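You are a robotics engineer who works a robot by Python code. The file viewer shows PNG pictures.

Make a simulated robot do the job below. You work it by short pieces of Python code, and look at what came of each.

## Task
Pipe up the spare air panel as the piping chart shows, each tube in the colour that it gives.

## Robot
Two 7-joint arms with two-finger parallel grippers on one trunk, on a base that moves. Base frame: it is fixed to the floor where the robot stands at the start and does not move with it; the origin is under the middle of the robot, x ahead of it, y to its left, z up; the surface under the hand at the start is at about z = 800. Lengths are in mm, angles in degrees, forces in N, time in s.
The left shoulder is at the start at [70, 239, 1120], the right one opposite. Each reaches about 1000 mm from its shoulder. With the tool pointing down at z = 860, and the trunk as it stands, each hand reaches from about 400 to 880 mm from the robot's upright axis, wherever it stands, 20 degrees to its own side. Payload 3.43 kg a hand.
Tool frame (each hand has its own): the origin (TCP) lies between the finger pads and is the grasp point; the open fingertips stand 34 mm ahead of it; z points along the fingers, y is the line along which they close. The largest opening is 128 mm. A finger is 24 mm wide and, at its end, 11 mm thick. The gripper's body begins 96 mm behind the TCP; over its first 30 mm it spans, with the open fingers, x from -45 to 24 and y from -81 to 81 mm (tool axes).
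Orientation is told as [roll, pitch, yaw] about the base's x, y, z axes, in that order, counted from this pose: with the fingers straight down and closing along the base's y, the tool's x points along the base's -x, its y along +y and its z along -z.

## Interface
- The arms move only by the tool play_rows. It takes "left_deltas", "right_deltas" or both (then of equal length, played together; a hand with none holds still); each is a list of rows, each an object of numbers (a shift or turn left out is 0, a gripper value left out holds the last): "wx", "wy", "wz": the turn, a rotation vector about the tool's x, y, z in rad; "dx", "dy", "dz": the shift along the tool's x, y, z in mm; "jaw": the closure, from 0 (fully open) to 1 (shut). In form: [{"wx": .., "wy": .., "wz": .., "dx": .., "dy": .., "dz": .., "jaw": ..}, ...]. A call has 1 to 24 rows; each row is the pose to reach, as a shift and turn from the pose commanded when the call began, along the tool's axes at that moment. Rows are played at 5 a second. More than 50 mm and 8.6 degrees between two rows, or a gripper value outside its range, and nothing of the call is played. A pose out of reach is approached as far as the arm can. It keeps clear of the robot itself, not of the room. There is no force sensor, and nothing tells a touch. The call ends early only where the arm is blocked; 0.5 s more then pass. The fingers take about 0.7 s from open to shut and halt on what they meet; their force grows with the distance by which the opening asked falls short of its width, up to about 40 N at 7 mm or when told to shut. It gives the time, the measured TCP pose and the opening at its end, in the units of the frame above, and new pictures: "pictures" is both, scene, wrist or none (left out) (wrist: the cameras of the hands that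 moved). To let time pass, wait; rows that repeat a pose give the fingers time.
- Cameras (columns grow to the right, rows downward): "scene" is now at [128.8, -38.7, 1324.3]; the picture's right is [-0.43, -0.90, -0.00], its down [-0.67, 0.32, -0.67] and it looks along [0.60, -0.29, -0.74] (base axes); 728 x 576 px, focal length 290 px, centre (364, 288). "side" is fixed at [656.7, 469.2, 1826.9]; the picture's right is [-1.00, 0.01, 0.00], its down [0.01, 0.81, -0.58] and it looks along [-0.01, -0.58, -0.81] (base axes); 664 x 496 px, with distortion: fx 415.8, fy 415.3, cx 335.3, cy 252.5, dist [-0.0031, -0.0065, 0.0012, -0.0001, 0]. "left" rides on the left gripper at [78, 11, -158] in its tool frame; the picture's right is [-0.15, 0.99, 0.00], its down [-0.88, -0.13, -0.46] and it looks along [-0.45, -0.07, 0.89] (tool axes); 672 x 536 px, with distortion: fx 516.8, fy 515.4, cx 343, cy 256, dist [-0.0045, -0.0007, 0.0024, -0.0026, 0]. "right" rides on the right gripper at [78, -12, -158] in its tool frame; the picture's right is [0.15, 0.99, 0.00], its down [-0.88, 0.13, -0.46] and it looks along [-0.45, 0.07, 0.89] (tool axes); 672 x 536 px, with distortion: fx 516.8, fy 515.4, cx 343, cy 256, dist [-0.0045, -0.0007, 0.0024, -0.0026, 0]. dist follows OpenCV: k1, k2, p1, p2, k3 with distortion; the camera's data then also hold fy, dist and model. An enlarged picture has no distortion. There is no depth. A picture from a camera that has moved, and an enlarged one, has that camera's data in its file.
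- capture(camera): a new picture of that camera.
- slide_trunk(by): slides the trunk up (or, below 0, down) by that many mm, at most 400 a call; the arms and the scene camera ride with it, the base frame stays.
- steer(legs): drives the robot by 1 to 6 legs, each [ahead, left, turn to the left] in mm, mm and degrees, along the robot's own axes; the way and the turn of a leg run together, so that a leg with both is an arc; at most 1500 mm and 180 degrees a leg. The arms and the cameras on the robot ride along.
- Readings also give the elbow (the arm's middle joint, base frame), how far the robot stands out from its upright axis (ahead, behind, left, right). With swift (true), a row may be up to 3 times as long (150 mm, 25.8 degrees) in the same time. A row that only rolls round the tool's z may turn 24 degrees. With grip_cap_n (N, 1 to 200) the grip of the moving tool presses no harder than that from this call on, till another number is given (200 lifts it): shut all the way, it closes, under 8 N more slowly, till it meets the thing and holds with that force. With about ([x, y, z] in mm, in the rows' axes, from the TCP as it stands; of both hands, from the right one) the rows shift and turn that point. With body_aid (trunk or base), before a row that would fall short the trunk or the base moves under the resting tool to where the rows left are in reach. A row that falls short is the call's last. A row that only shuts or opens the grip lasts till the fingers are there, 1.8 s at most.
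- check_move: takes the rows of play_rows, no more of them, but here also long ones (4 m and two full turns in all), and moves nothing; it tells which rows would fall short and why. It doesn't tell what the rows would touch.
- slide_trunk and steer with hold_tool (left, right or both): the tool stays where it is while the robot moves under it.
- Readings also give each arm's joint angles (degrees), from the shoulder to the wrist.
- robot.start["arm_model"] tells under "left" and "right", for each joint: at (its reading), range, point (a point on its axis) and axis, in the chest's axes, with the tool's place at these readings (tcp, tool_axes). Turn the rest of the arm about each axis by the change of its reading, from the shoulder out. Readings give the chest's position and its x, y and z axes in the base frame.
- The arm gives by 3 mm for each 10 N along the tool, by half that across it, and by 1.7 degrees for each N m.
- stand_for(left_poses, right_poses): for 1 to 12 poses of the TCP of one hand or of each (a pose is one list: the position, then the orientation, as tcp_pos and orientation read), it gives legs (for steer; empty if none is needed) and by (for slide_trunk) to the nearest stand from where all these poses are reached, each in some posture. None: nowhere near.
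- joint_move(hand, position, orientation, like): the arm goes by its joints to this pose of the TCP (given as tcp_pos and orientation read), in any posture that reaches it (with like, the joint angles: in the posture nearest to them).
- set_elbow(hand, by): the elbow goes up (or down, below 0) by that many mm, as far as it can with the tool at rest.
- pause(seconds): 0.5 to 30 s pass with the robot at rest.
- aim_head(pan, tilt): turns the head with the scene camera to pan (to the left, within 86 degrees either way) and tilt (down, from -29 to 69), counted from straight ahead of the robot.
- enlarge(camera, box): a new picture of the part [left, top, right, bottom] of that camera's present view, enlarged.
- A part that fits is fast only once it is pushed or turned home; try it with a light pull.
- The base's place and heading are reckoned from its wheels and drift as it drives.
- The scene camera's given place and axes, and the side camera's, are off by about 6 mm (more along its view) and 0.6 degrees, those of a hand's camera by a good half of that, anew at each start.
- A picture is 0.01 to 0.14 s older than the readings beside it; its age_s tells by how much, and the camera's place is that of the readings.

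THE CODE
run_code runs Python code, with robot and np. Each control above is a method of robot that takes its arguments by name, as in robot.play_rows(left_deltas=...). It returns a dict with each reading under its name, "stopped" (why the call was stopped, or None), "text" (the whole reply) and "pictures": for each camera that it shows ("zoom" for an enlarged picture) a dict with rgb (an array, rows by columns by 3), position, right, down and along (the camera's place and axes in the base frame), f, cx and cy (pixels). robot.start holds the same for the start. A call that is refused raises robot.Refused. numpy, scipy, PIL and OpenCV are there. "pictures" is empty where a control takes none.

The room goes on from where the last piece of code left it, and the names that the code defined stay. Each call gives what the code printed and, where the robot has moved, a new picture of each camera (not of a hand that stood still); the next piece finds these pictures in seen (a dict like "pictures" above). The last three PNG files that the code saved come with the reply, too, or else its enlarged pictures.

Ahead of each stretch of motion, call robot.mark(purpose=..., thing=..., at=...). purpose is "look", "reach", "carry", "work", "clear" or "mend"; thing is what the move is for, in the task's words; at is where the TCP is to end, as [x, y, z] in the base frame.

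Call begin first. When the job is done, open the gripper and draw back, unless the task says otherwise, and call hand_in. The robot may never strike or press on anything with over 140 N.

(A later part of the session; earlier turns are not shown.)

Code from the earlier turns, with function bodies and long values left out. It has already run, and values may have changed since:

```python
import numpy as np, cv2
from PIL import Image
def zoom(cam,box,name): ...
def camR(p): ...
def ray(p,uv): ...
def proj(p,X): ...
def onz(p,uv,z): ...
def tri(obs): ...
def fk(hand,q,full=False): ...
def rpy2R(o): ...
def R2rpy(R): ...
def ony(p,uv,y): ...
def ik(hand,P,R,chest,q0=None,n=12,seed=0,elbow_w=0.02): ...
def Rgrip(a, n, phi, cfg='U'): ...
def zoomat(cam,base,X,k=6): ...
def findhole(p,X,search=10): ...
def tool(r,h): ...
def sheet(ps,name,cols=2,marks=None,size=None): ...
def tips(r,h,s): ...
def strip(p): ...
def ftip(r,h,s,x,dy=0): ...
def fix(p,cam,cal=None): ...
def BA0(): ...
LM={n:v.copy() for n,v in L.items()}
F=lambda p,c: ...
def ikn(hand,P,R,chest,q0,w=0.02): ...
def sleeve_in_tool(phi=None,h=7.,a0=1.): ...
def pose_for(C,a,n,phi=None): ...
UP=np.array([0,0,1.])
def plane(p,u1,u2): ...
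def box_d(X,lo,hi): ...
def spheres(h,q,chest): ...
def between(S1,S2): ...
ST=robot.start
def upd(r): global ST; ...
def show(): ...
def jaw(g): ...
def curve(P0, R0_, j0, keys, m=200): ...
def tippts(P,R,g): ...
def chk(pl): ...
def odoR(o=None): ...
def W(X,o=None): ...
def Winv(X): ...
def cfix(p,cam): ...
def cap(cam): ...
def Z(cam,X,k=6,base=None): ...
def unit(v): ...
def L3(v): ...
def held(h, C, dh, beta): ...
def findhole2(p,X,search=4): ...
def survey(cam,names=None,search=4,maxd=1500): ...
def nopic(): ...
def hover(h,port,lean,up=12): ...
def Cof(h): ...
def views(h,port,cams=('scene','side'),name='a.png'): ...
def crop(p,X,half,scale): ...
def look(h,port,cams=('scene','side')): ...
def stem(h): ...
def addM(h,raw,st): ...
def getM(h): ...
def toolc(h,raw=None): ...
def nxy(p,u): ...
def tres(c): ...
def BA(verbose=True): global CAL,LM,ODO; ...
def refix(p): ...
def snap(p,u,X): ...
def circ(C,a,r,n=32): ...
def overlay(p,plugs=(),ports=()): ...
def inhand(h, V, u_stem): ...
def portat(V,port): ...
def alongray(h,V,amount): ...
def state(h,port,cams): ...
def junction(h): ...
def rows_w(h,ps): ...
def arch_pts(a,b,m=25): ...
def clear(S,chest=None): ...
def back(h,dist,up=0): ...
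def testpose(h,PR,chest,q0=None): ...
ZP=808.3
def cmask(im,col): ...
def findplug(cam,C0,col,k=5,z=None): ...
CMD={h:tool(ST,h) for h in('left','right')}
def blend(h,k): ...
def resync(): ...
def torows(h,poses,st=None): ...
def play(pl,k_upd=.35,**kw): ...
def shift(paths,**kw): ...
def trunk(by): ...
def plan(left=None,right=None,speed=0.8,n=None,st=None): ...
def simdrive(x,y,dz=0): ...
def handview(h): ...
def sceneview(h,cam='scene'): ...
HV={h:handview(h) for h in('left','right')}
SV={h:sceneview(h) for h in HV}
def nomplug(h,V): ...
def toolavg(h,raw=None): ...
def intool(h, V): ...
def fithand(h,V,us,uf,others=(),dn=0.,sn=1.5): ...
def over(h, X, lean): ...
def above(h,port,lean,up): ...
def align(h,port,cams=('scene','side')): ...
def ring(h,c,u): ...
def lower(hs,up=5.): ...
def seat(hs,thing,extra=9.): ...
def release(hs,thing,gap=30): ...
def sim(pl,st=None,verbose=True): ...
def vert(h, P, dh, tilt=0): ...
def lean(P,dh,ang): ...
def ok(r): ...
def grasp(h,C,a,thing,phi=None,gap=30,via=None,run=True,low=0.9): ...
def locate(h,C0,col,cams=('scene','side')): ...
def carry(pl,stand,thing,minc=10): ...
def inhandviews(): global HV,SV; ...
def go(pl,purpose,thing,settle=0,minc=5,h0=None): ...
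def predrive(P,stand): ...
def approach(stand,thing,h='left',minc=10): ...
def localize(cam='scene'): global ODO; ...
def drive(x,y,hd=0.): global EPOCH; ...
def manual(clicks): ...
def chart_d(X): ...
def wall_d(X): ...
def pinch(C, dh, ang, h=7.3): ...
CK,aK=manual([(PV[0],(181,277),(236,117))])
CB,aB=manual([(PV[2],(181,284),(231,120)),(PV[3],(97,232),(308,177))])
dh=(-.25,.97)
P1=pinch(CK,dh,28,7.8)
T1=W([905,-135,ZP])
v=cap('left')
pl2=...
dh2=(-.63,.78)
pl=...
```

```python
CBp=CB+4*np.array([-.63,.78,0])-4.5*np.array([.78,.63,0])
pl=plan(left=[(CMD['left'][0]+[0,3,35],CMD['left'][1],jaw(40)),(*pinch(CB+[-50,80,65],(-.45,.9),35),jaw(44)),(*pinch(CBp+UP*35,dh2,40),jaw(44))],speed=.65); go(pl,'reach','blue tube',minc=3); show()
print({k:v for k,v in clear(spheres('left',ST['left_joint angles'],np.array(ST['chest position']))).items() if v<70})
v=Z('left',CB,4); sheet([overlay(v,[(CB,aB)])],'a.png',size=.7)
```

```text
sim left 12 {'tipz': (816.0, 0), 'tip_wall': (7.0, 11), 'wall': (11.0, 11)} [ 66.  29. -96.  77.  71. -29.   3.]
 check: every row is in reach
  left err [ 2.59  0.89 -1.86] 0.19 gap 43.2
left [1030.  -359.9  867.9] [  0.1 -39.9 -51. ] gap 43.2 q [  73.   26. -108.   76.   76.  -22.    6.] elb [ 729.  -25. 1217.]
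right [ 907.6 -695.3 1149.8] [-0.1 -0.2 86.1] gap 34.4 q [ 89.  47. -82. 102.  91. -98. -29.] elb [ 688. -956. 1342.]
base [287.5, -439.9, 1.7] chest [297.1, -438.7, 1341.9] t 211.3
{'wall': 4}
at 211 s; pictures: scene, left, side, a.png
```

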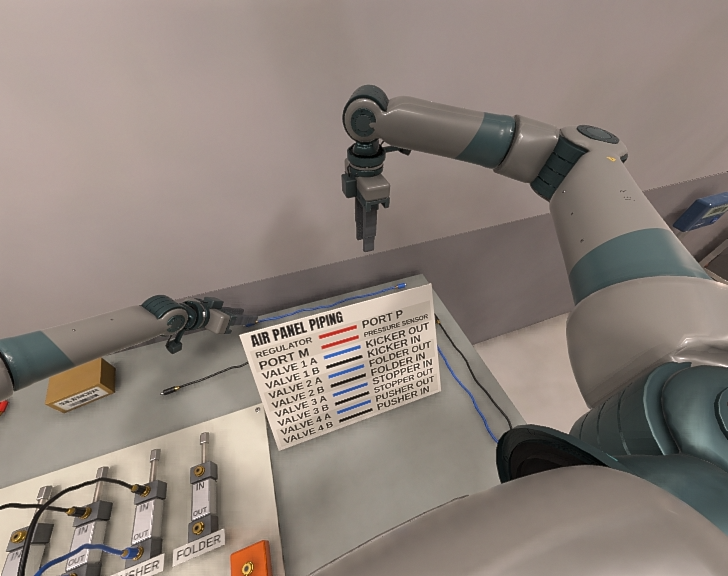

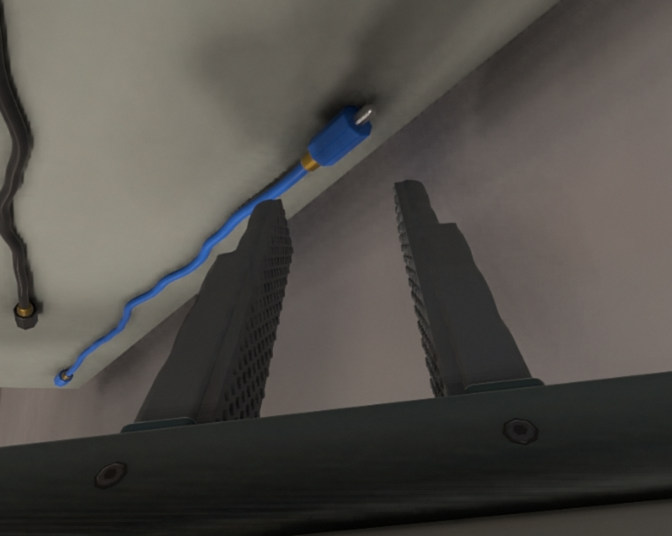

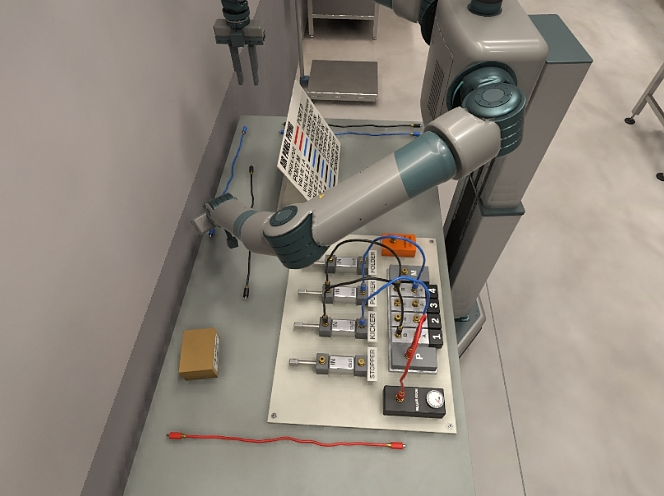

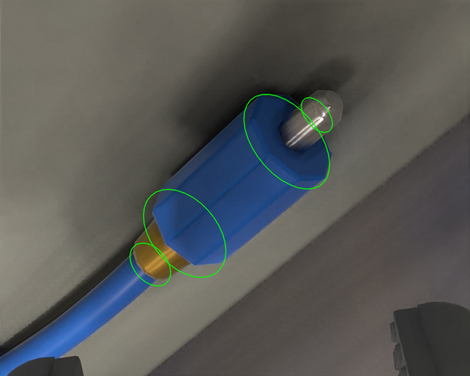

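```python
P2=pinch(CBp,dh2,40,7.9)
pl=plan(left=[(P2[0]+UP*14,P2[1],jaw(44)),(*P2,jaw(44))],speed=.6); pl['left'].append(pl['left'][-1]); sim(pl)
robot.mark(purpose='reach',thing='blue tube',at=L3(P2[0])); play(pl,k_upd=.15); shift({'left':[[0,0,0,1]]}); print('gap',ST['left_finger_gap'])
T2=W([975,-110,ZP])
pl2=plan(left=[(*pinch(CBp+[-16,22,16],dh2,40),1),(*pinch(T2+[5,-70,22],(-.2,1),30),1),(*pinch(T2+UP*3.0,(.03,1),30),1)],speed=.6); sim(pl2); chk(pl2); nopic()
```

```text
sim left 4 {'tipz': (800.4, 2), 'tip_wall': (7.0, 0), 'wall': (11.0, 0)} [  68.   27. -106.   73.   75.  -20.    3.]
  left err [ 1.39 -0.01  0.84] 0.3 gap 43.2
gap 13.4
 sim left 12 {'tipz': (804.0, 11), 'tip_wall': (24.0, 0), 'wall': (17.0, 0)} [ 62.  38. -85.  51. 114. -64. -92.]
 check: every row is in reach
at 214 s; pictures: scene, left, side, n.png
```

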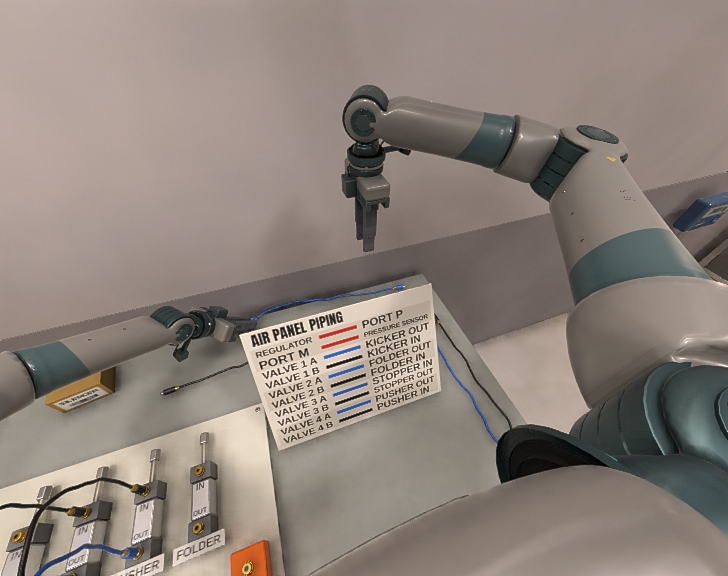

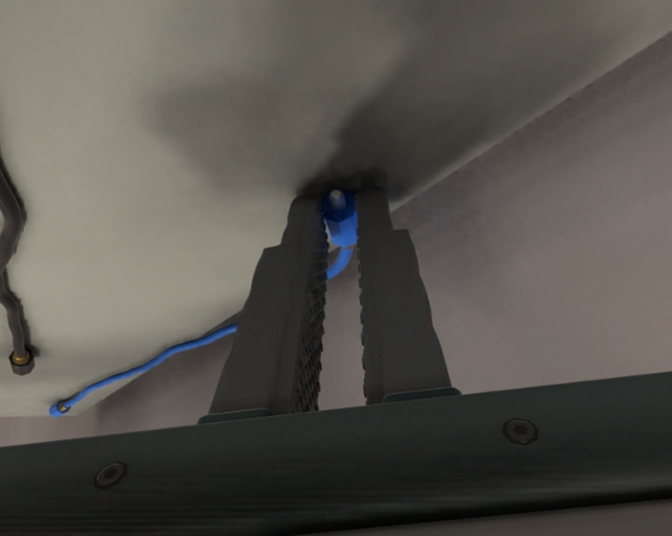

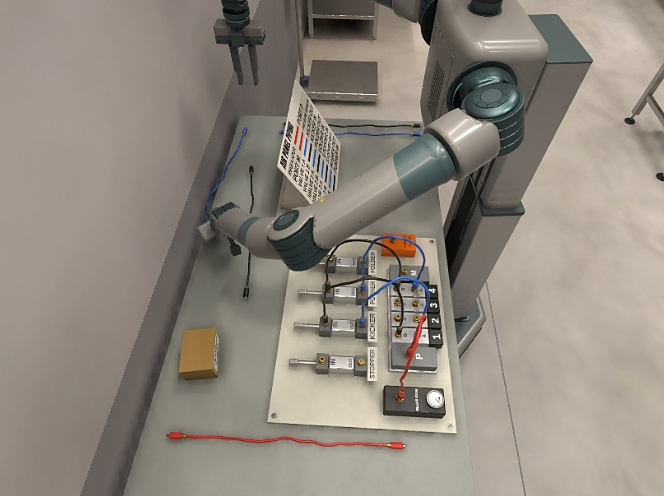

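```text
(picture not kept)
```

```python
pl2=plan(left=[(*pinch(CBp+[-18,22,12],(-.55,.84),40),1),(*pinch(T2+[5,-80,16],(-.15,1),37),1),(*pinch(T2+UP*1.5,(.05,1),36),1)],speed=.6)
go(pl2,'carry','blue tube, out from behind the chart',minc=3)
robot.mark(purpose='clear',thing='blue tube',at=L3(CMD['left'][0])); shift({'left':[[0,0,0,jaw(36)]]})
C0=onz(cfix(cap('scene'),'scene'),(171,389),ZP)
PV=[crop(Z('scene',C0),C0,100,2),crop(Z('side',C0),C0,80,2.5)]; sheet(PV,'a.png',2); show()
```

```text
sim left 11 {'tipz': (802.5, 10), 'tip_wall': (25.0, 0), 'wall': (16.0, 0)} [  60.   36.  -80.   43.  118.  -69. -101.]
 check: every row is in reach
  left err [-0.16 -2.67 -0.86] 0.31 gap 13.6
left [ 983.  -114.3  836.6] [ -0.3 -35.9 -92.5] gap 35.5 q [  62.   34.  -85.   42.  121.  -69. -102.] elb [ 678.   26. 1172.]
right [ 908.4 -693.6 1149.7] [-0.1 -0.2 86.1] gap 34.4 q [ 89.  47. -82. 102.  91. -98. -29.] elb [ 691. -957. 1341.]
base [287.5, -439.9, 1.7] chest [298.0, -437.4, 1341.9] t 217.0
at 217 s; pictures: scene, left, side, a.png
```

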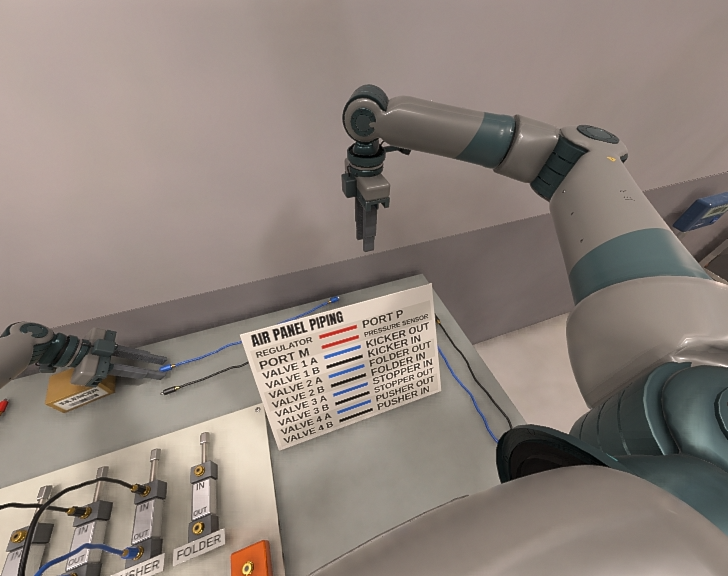

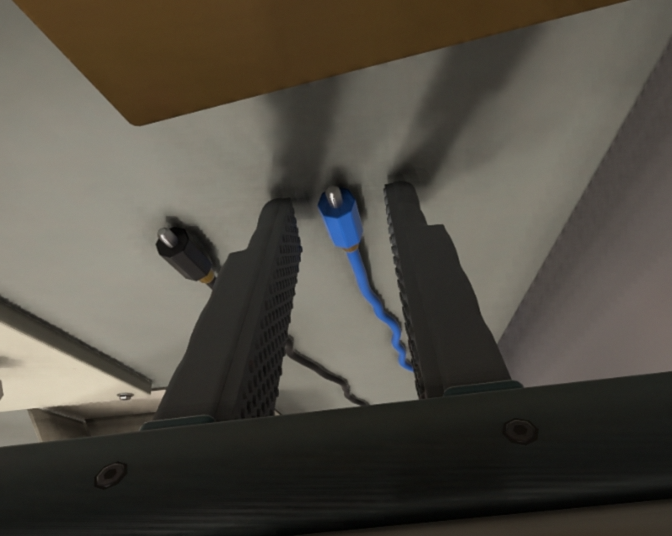

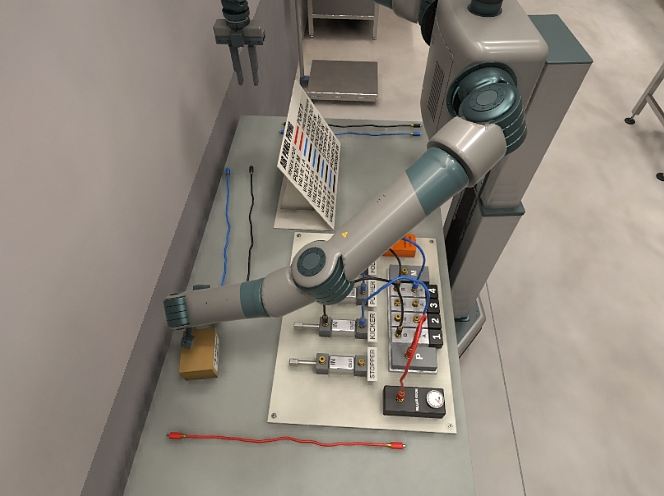

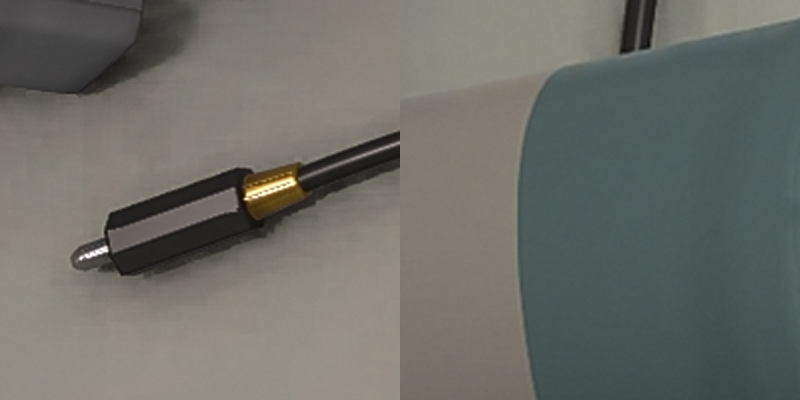

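```python
CL,aL=manual([(PV[0],(83,258),(304,180))]); print(CL,aL); assert aL[1]>.95
grasp('left',CL,aL,'black tube',phi=42,gap=34,via=[(CMD['left'][0]+[-3,0,35],CMD['left'][1],jaw(36)),(*pose_for(CL+UP*85+[20,0,0],aL,UP,85),jaw(34)),(*pose_for(CL+UP*55,aL,UP,46),jaw(34))]); j=junction('left')
pl=plan(left=[(*held('left',CL+[0,3,26],aL,14),1),(*held('left',CL+[10,0,78],(.05,1),48),1)])
carry(pl,(215,-70),'black tube'); show()
C0=Cof('left')+[45,-470,0]; C0[2]=ZP
PV=[crop(Z('right',C0,4),C0,250,1),crop(Z('scene',C0),C0,166,1.5)]; sheet(PV+[j],'a.png',3)
```

```text
[ 909.38 -125.94  808.3 ] [ 909.05 -169.49  808.3 ] 43.5 [0.01 1.   0.  ]
[ 909.23 -146.22  808.3 ] [0.01 1.   0.  ]
 sim left 21 {'tipz': (800.4, 19)} [  72.   15. -119.   71.   62.  -98.  -21.]
 check: every row is in reach
  left err [-0.49  1.45  0.13] 0.16 gap 34.6
  gap 13.0
  in tool: along -0.67 normal 1.06 side -0.05
 sim left 9 {'tipz': (805.8, 0)} [  81.   44. -105.   90.   83.  -69.  -44.]
 check: every row is in reach
  left err [0.37 0.9  1.34] 0.43 gap 13.1
 drive {('left', 'box'): 34, ('right', 'chart'): 47}
 base [226.1, -70.0, 0.2]
 odo [ 9.36 -5.9  -0.08] n 10 res max 0.24
left [860.8 212.4 917.3] [  0.2   0.2 -94.4] gap 13.1 q [  84.   41. -110.   90.   85.  -66.  -44.] elb [ 632.  430. 1296.]
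right [ 835.5 -343.7 1148.9] [-0.1 -0.1 84.7] gap 34.4 q [ 89.  47. -82. 102.  91. -98. -29.] elb [ 614. -601. 1343.]
base [226.1, -70.0, 0.2] chest [231.1, -71.9, 1339.1] t 227.7
at 228 s; pictures: scene, right, left, side, a.png
```

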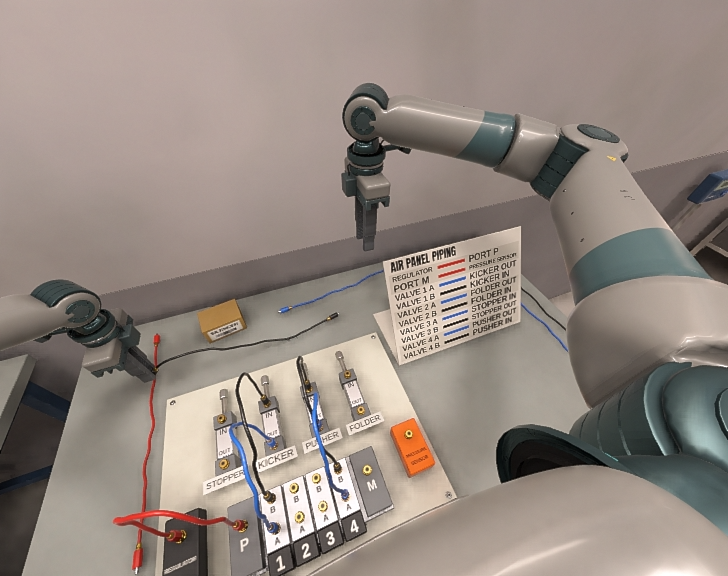

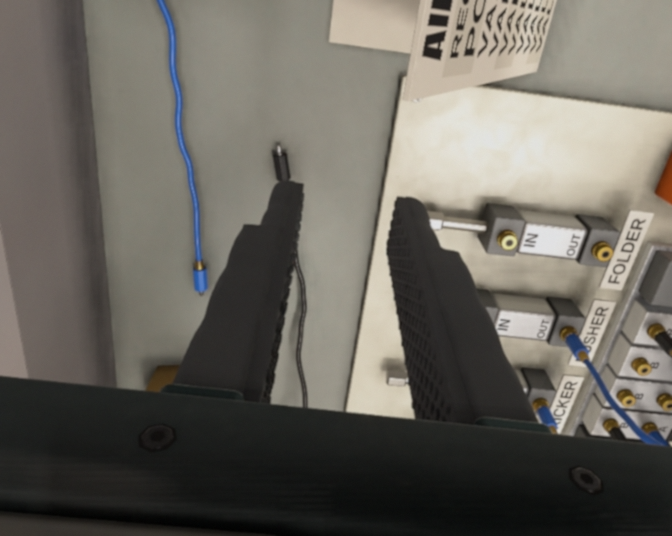

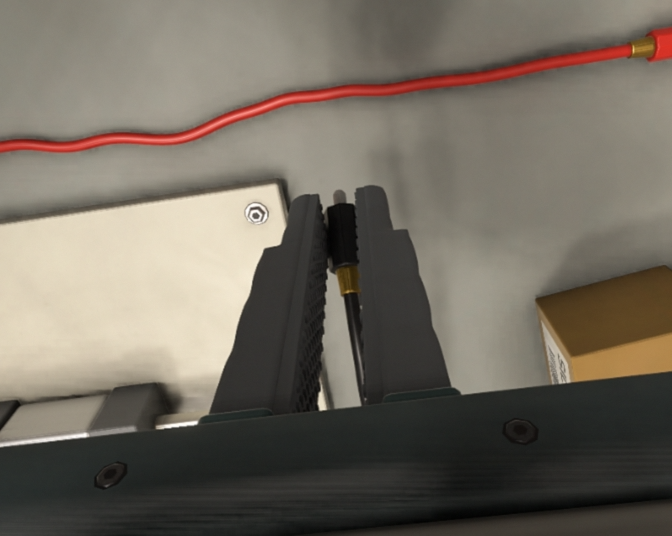

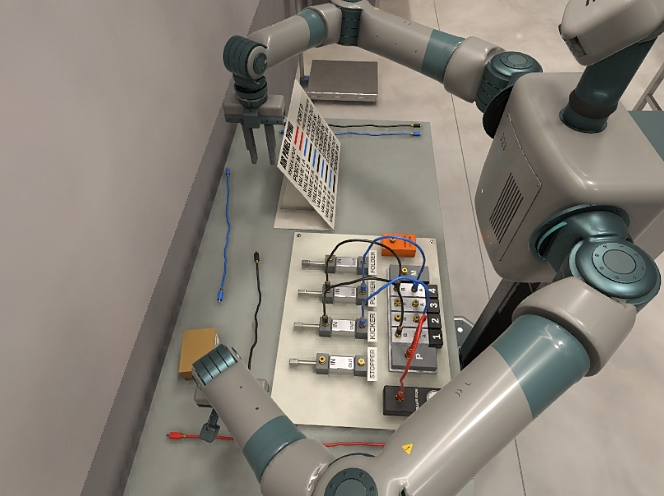

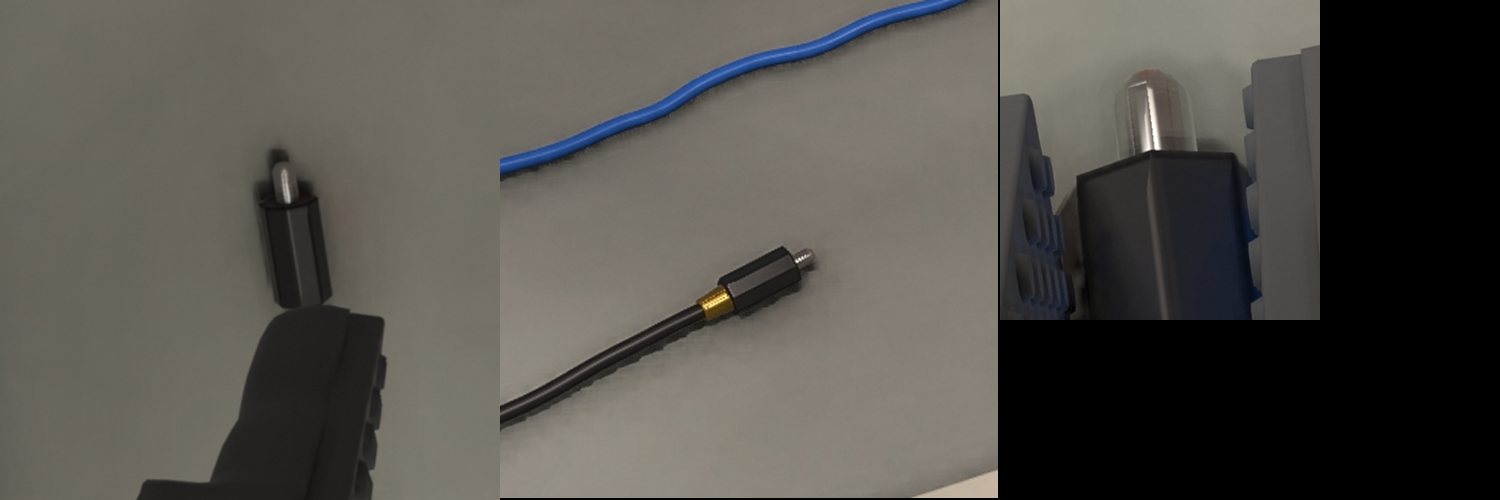

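```python
CR,aR=manual([(PV[1],(307,257),(202,310))]); print(CR,aR,onz(PV[0],(283,173),ZP)); assert aR[1]<-.9
grasp('right',CR,aR,'black tube',phi=48,gap=32,via=[(*pose_for(CR+[-10,-10,270],aR,UP,80),jaw(32)),(*pose_for(CR+UP*150,aR,UP,62),jaw(32)),(*pose_for(CR+UP*60,aR,UP,50),jaw(32))])
sheet([junction('right')],'b.png')
WS=(-100,60)
pl=plan(left=[(*held('left',[865,190,945],aL,56),1),(*held('left',[945,45,1170],(.15,1),90),1)],right=[(*held('right',CR+[-2,12,55],aR,12),1),(*held('right',[830,-205,1180],(-.35,-1),90),1)]); sim(pl); chk(pl)
```

```text
[ 894.12 -280.87  808.3 ] [ 888.15 -239.27  808.3 ] 42.0 [ 0.14 -0.99 -0.  ]
[ 891.35 -261.56  808.3 ] [ 0.14 -0.99 -0.  ] [ 897.38 -283.55  808.3 ]
 sim right 15 {'tipz': (800.4, 13)} [  71.    6. -115.   61.   61.  -93.  -31.]
 check: every row is in reach
  right err [ 0.26  2.07 -0.1 ] 0.37 gap 32.6
  gap 13.4
  in tool: along 1.65 normal 1.07 side 0.79
 sim left 16 {} [ 87.  33. -80.  66. 123. -79. -67.]
 sim right 16 {'tipz': (812.9, 0)} [ 73.  57. -66. 114. 100. -57. -18.]
 check: every row is in reach
at 232 s; pictures: scene, right, side, b.png
```

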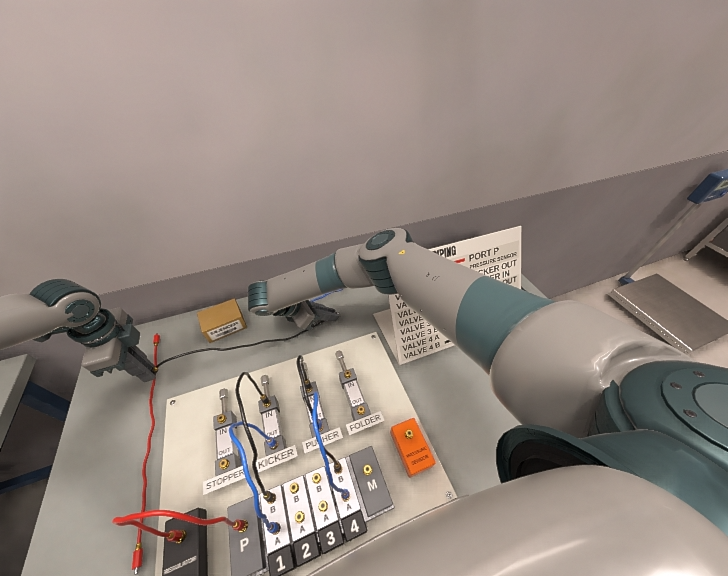

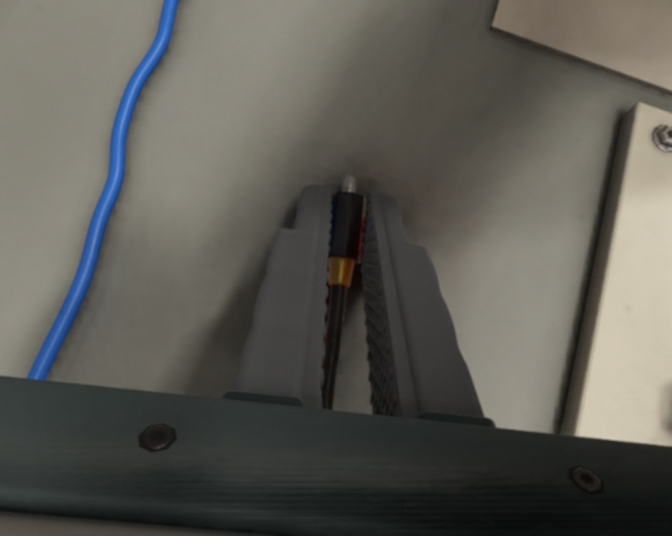

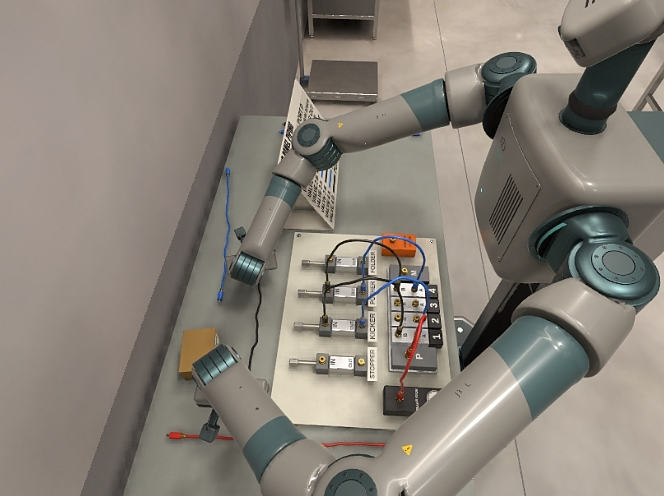

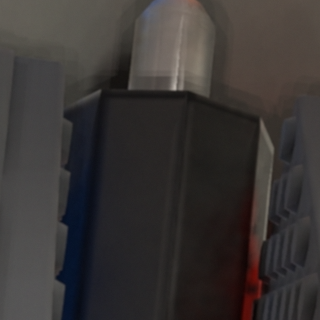

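```python
carry(pl,WS,'black tube'); inhandviews(); show()
```

```text
sim left 16 {} [ 87.  33. -80.  66. 123. -79. -67.]
 sim right 16 {'tipz': (812.9, 0)} [ 73.  57. -66. 114. 100. -57. -18.]
 check: every row is in reach
  left err [-1.96 -0.8   0.66] 0.16 gap 13.1
  right err [-2.11 -1.38 -0.73] 0.35 gap 13.4
 drive {}
 base [-103.2, 59.6, 0.4]
 odo [ 3.51 -3.   -0.01] n 10 res max 0.17
left [ 617.2  198.2 1189.1] [  0.  -42.1 -98.4] gap 13.1 q [ 89.  34. -84.  68. 125. -77. -68.] elb [ 334.  513. 1340.]
right [ 488.7 -100.5 1192.7] [ -0.2 -47.8  70.7] gap 13.4 q [ 71.  57. -63. 116.  97. -58. -16.] elb [ 219. -516. 1273.]
base [-103.2, 59.6, 0.4] chest [-100.7, 58.6, 1345.4] t 239.4
at 240 s; pictures: scene, right, left, side, a.png
```

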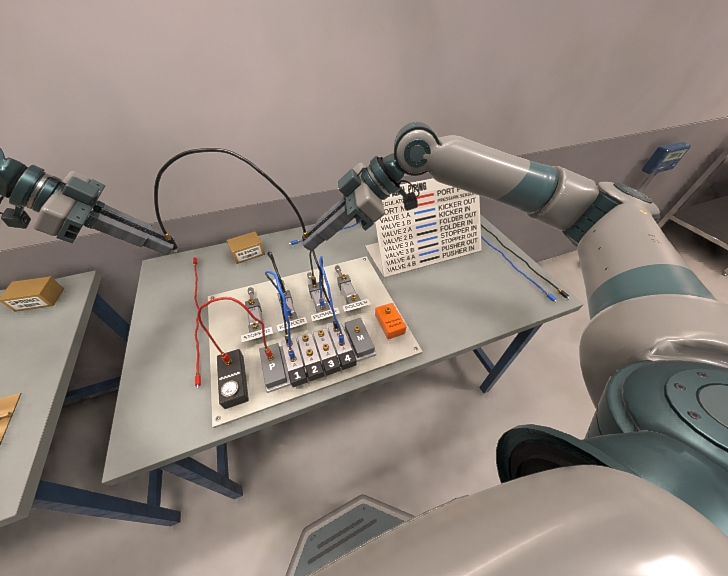

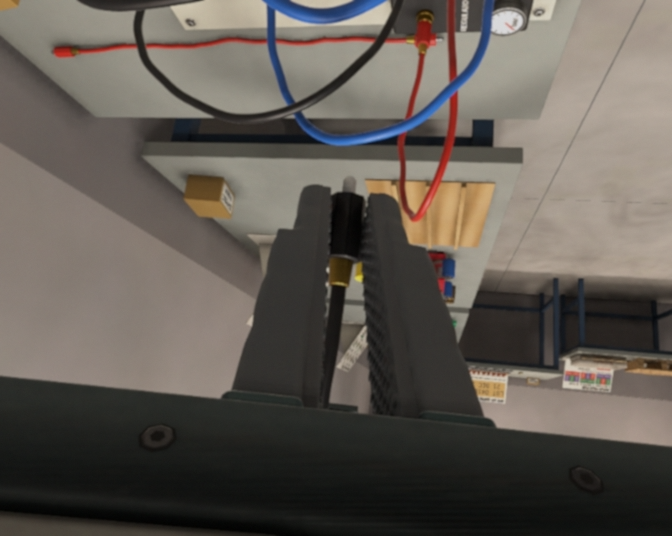

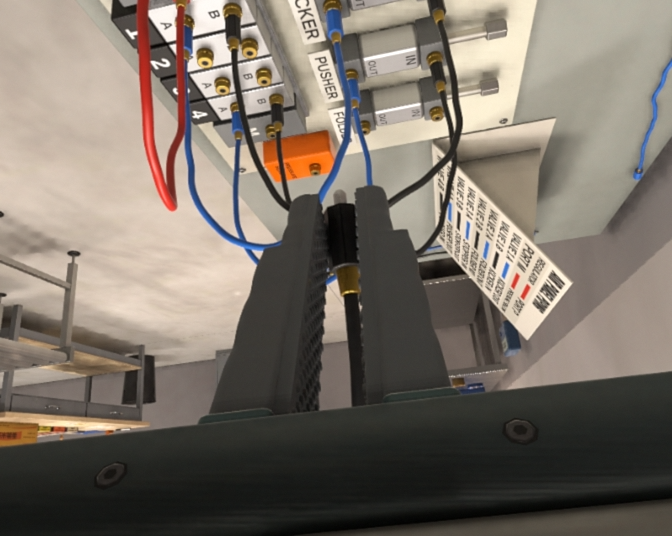

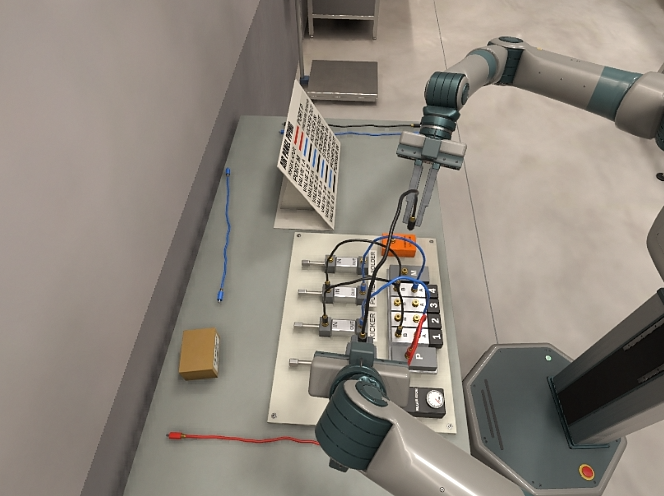

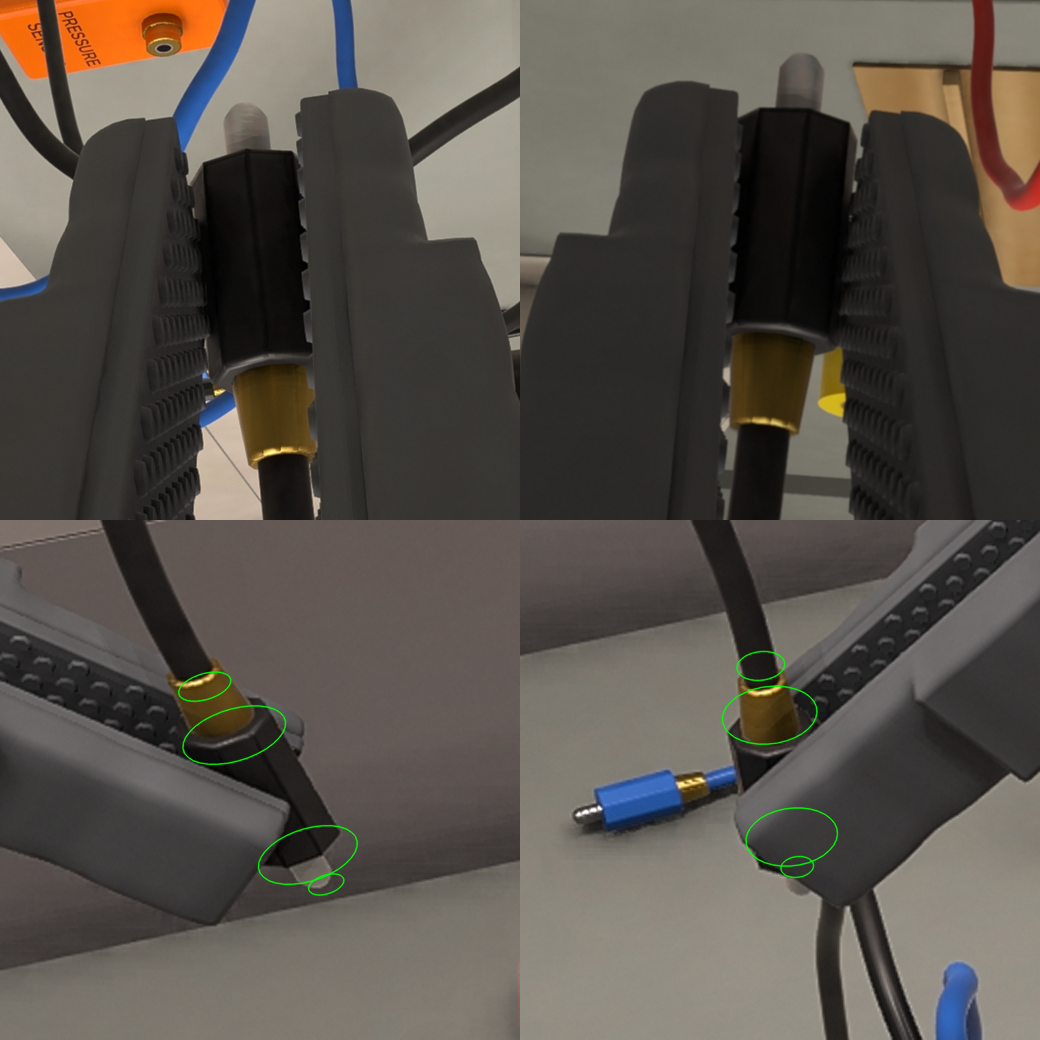

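```python
fithand('left',HV['left'],(245,122),(284,461),[(SV['left'],(316,356),(195,152))],dn=.5,sn=1.2)
fithand('right',HV['right'],(281,73),(244,427),[(SV['right'],(278,363),(242,163))],dn=.5,sn=1.2)
lnL=(.3,1); lnR=(-1,.1)
pl=plan(left=[(*over('left',[622,150,1130],lnL),1),(*over('left',[610,120,1010],lnL),1),(*above('left','STOPPER_OUT',lnL,48),1),(*above('left','STOPPER_OUT',lnL,12),1)],
        right=[(*over('right',[487,-58,1135],(-1,-.1)),1),(*over('right',[480,-58,1010],lnR),1),(*over('right',W(LM['3B'])+[-3,3,48],lnR),1),(*above('right','3B',lnR,12),1)]); w=sim(pl); r=chk(pl); nopic()
```

```text
left along,side,normal [-2.17  0.12  0.9 ] yaw,pitch [-0.37  0.97] pose off [-0.47 -0.64 -0.7 ] res 1.5
right along,side,normal [3.06 0.05 0.75] yaw,pitch [-0.41  0.69] pose off [0.3  0.8  0.27] res 1.1
 sim left 19 {'tip_panel': (14.0, 18), 'REG': (24.0, 16)} [ 65.  18. -80.  47. 116. -71. -91.]
 sim right 19 {'lim': (3.0, 9), 'tip_panel': (17.0, 18), 'f_4B': (16.0, 18), 'f_4A': (17.0, 18), '1A': (16.0, 18), '4A': (17.0, 18)} [ 49.  33. -90. 121.   1. -91.  94.]
 check: every row is in reach
at 240 s; pictures: scene, side, n.png
```

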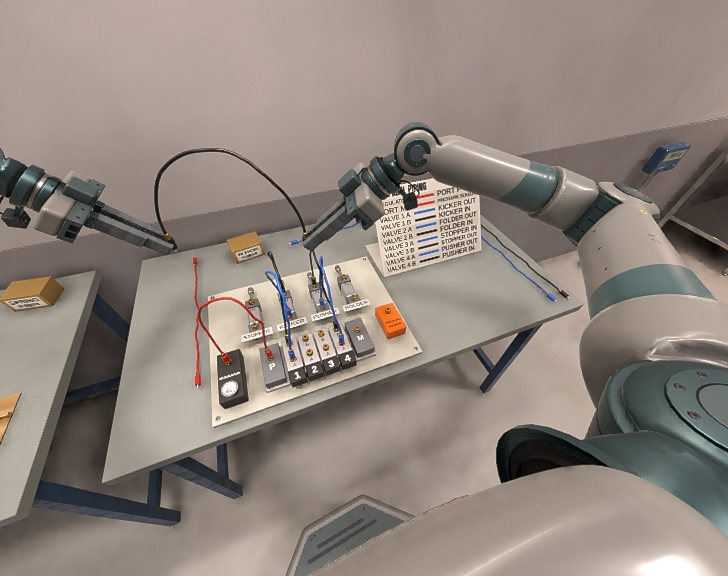

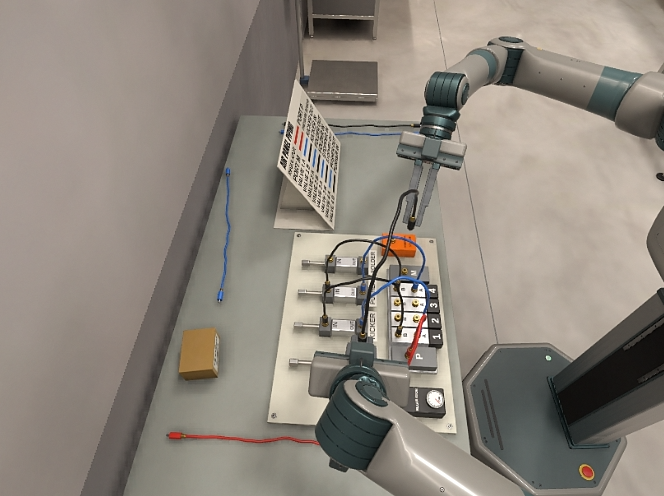

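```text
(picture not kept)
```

```python
go(pl,'carry','black tube to valve 3 B and STOPPER OUT')
sheet(align('left','STOPPER_OUT')+align('right','3B'),'a.png',3)
```

```text
sim left 19 {'tip_panel': (14.0, 18), 'REG': (24.0, 16)} [ 65.  18. -80.  47. 116. -71. -91.]
 sim right 19 {'lim': (3.0, 9), 'tip_panel': (17.0, 18), 'f_4B': (16.0, 18), 'f_4A': (17.0, 18), '1A': (16.0, 18), '4A': (17.0, 18)} [ 49.  33. -90. 121.   1. -91.  94.]
 check: every row is in reach
  left err [-0.71 -1.13  1.64] 0.17 gap 13.1
  right err [ 0.83 -1.07  0.53] 0.2 gap 13.3
left port-stem [  2.1    0.81 -13.19] tilt [0.11 0.03] seen-vs-reading [-0.83  0.34 -0.06] port-cmd [  0.21   0.39 -12.56]
    scene ring at [161. 105.]
    side ring at [232. 114.]
right port-stem [ -0.12   1.02 -12.06] tilt [-0.15  0.1 ] seen-vs-reading [-0.42  0.54 -0.89] port-cmd [ -0.25   0.35 -12.15]
    scene ring at [190.  98.]
    side ring at [223. 104.]
at 244 s; pictures: scene, right, left, side, a.png
```

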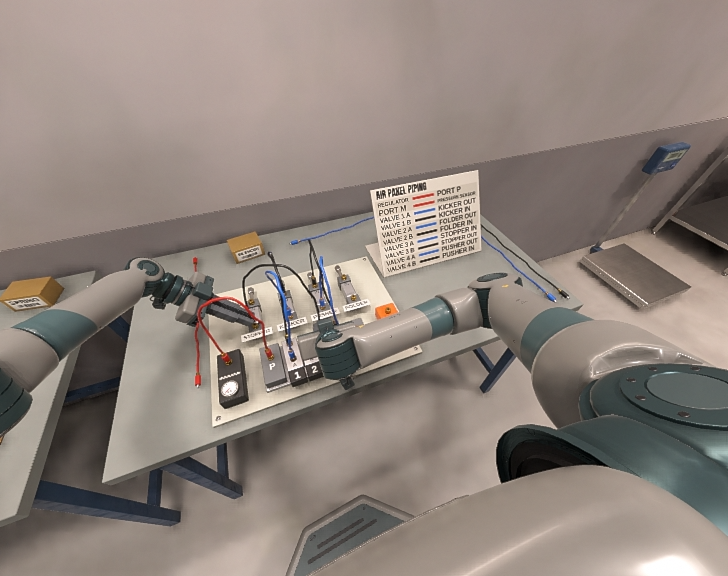

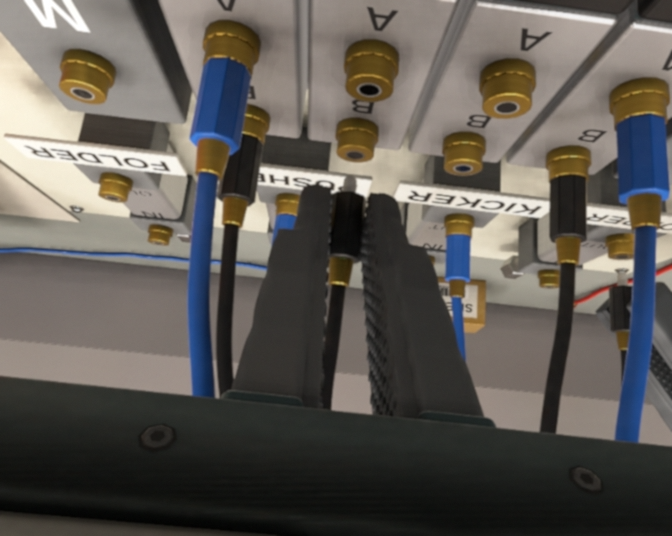

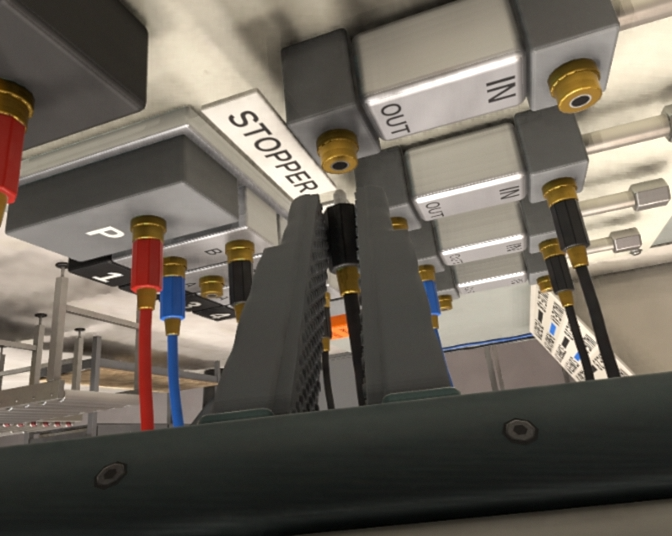

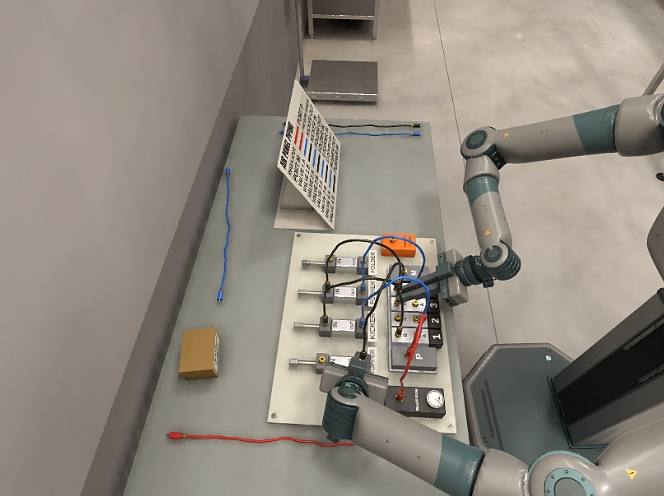

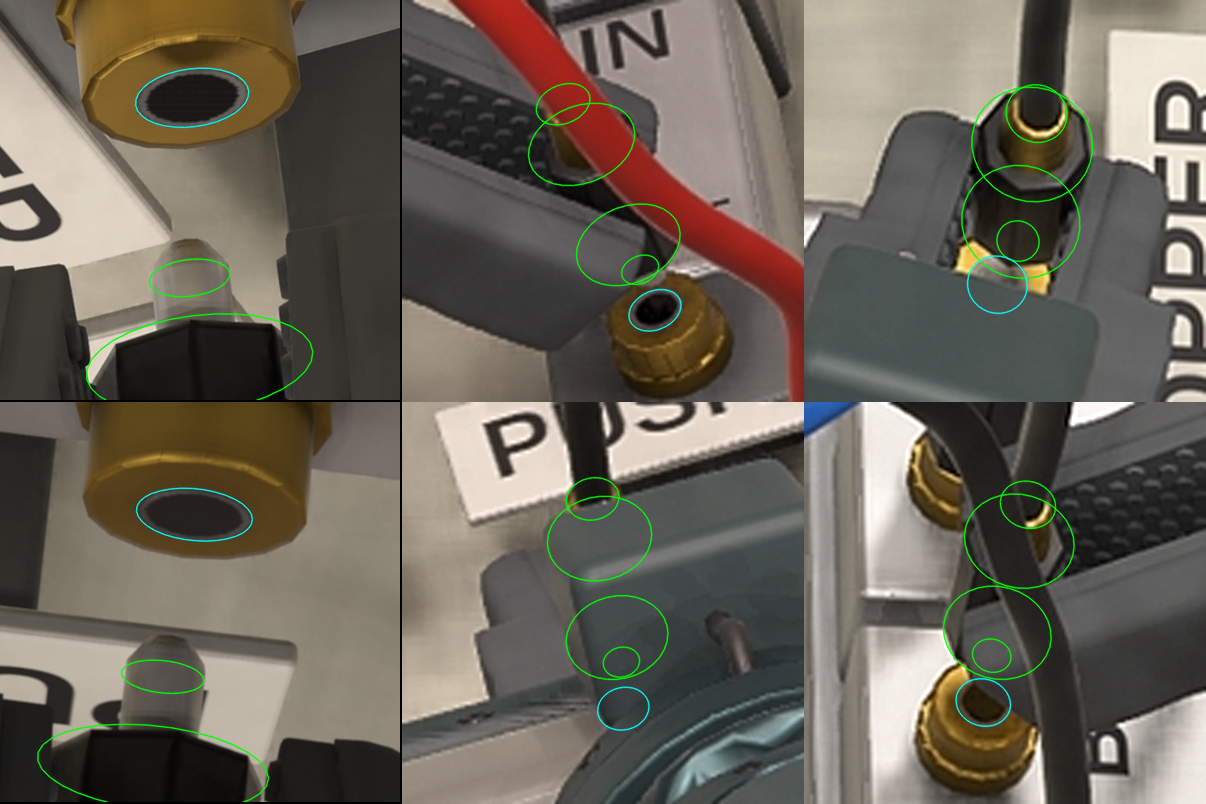

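```python
ring('left','side',(232,117)); ring('right','side',(221,107))
lower(['left','right'])
sheet(align('left','STOPPER_OUT',('side',))+align('right','3B',('side',)),'a.png',4)
```

```text
left along ray -0.45 res [-0.12 -0.07] port-stem [  1.96   0.43 -13.39]
right along ray 0.37 res [-0.07 -0.42] port-stem [ -0.47   1.03 -11.92]
 lower left [ 1.03  0.28 -8.05]
 lower right [-0.48  0.7  -6.99]
left port-stem [ 1.36 -0.18 -5.18] tilt [0.11 0.01] seen-vs-reading [-0.61  0.58 -0.63] port-cmd [-0.93 -0.15 -4.66]
    side ring at [223. 146.]
  port not seen by right
right port-stem [ 1.7   0.63 -4.87] tilt [-0.17  0.13] seen-vs-reading [0. 0. 0.] port-cmd [-0.01 -0.34 -5.07]
    side ring at [230. 132.]
at 245 s; pictures: scene, right, left, side, a.png
```

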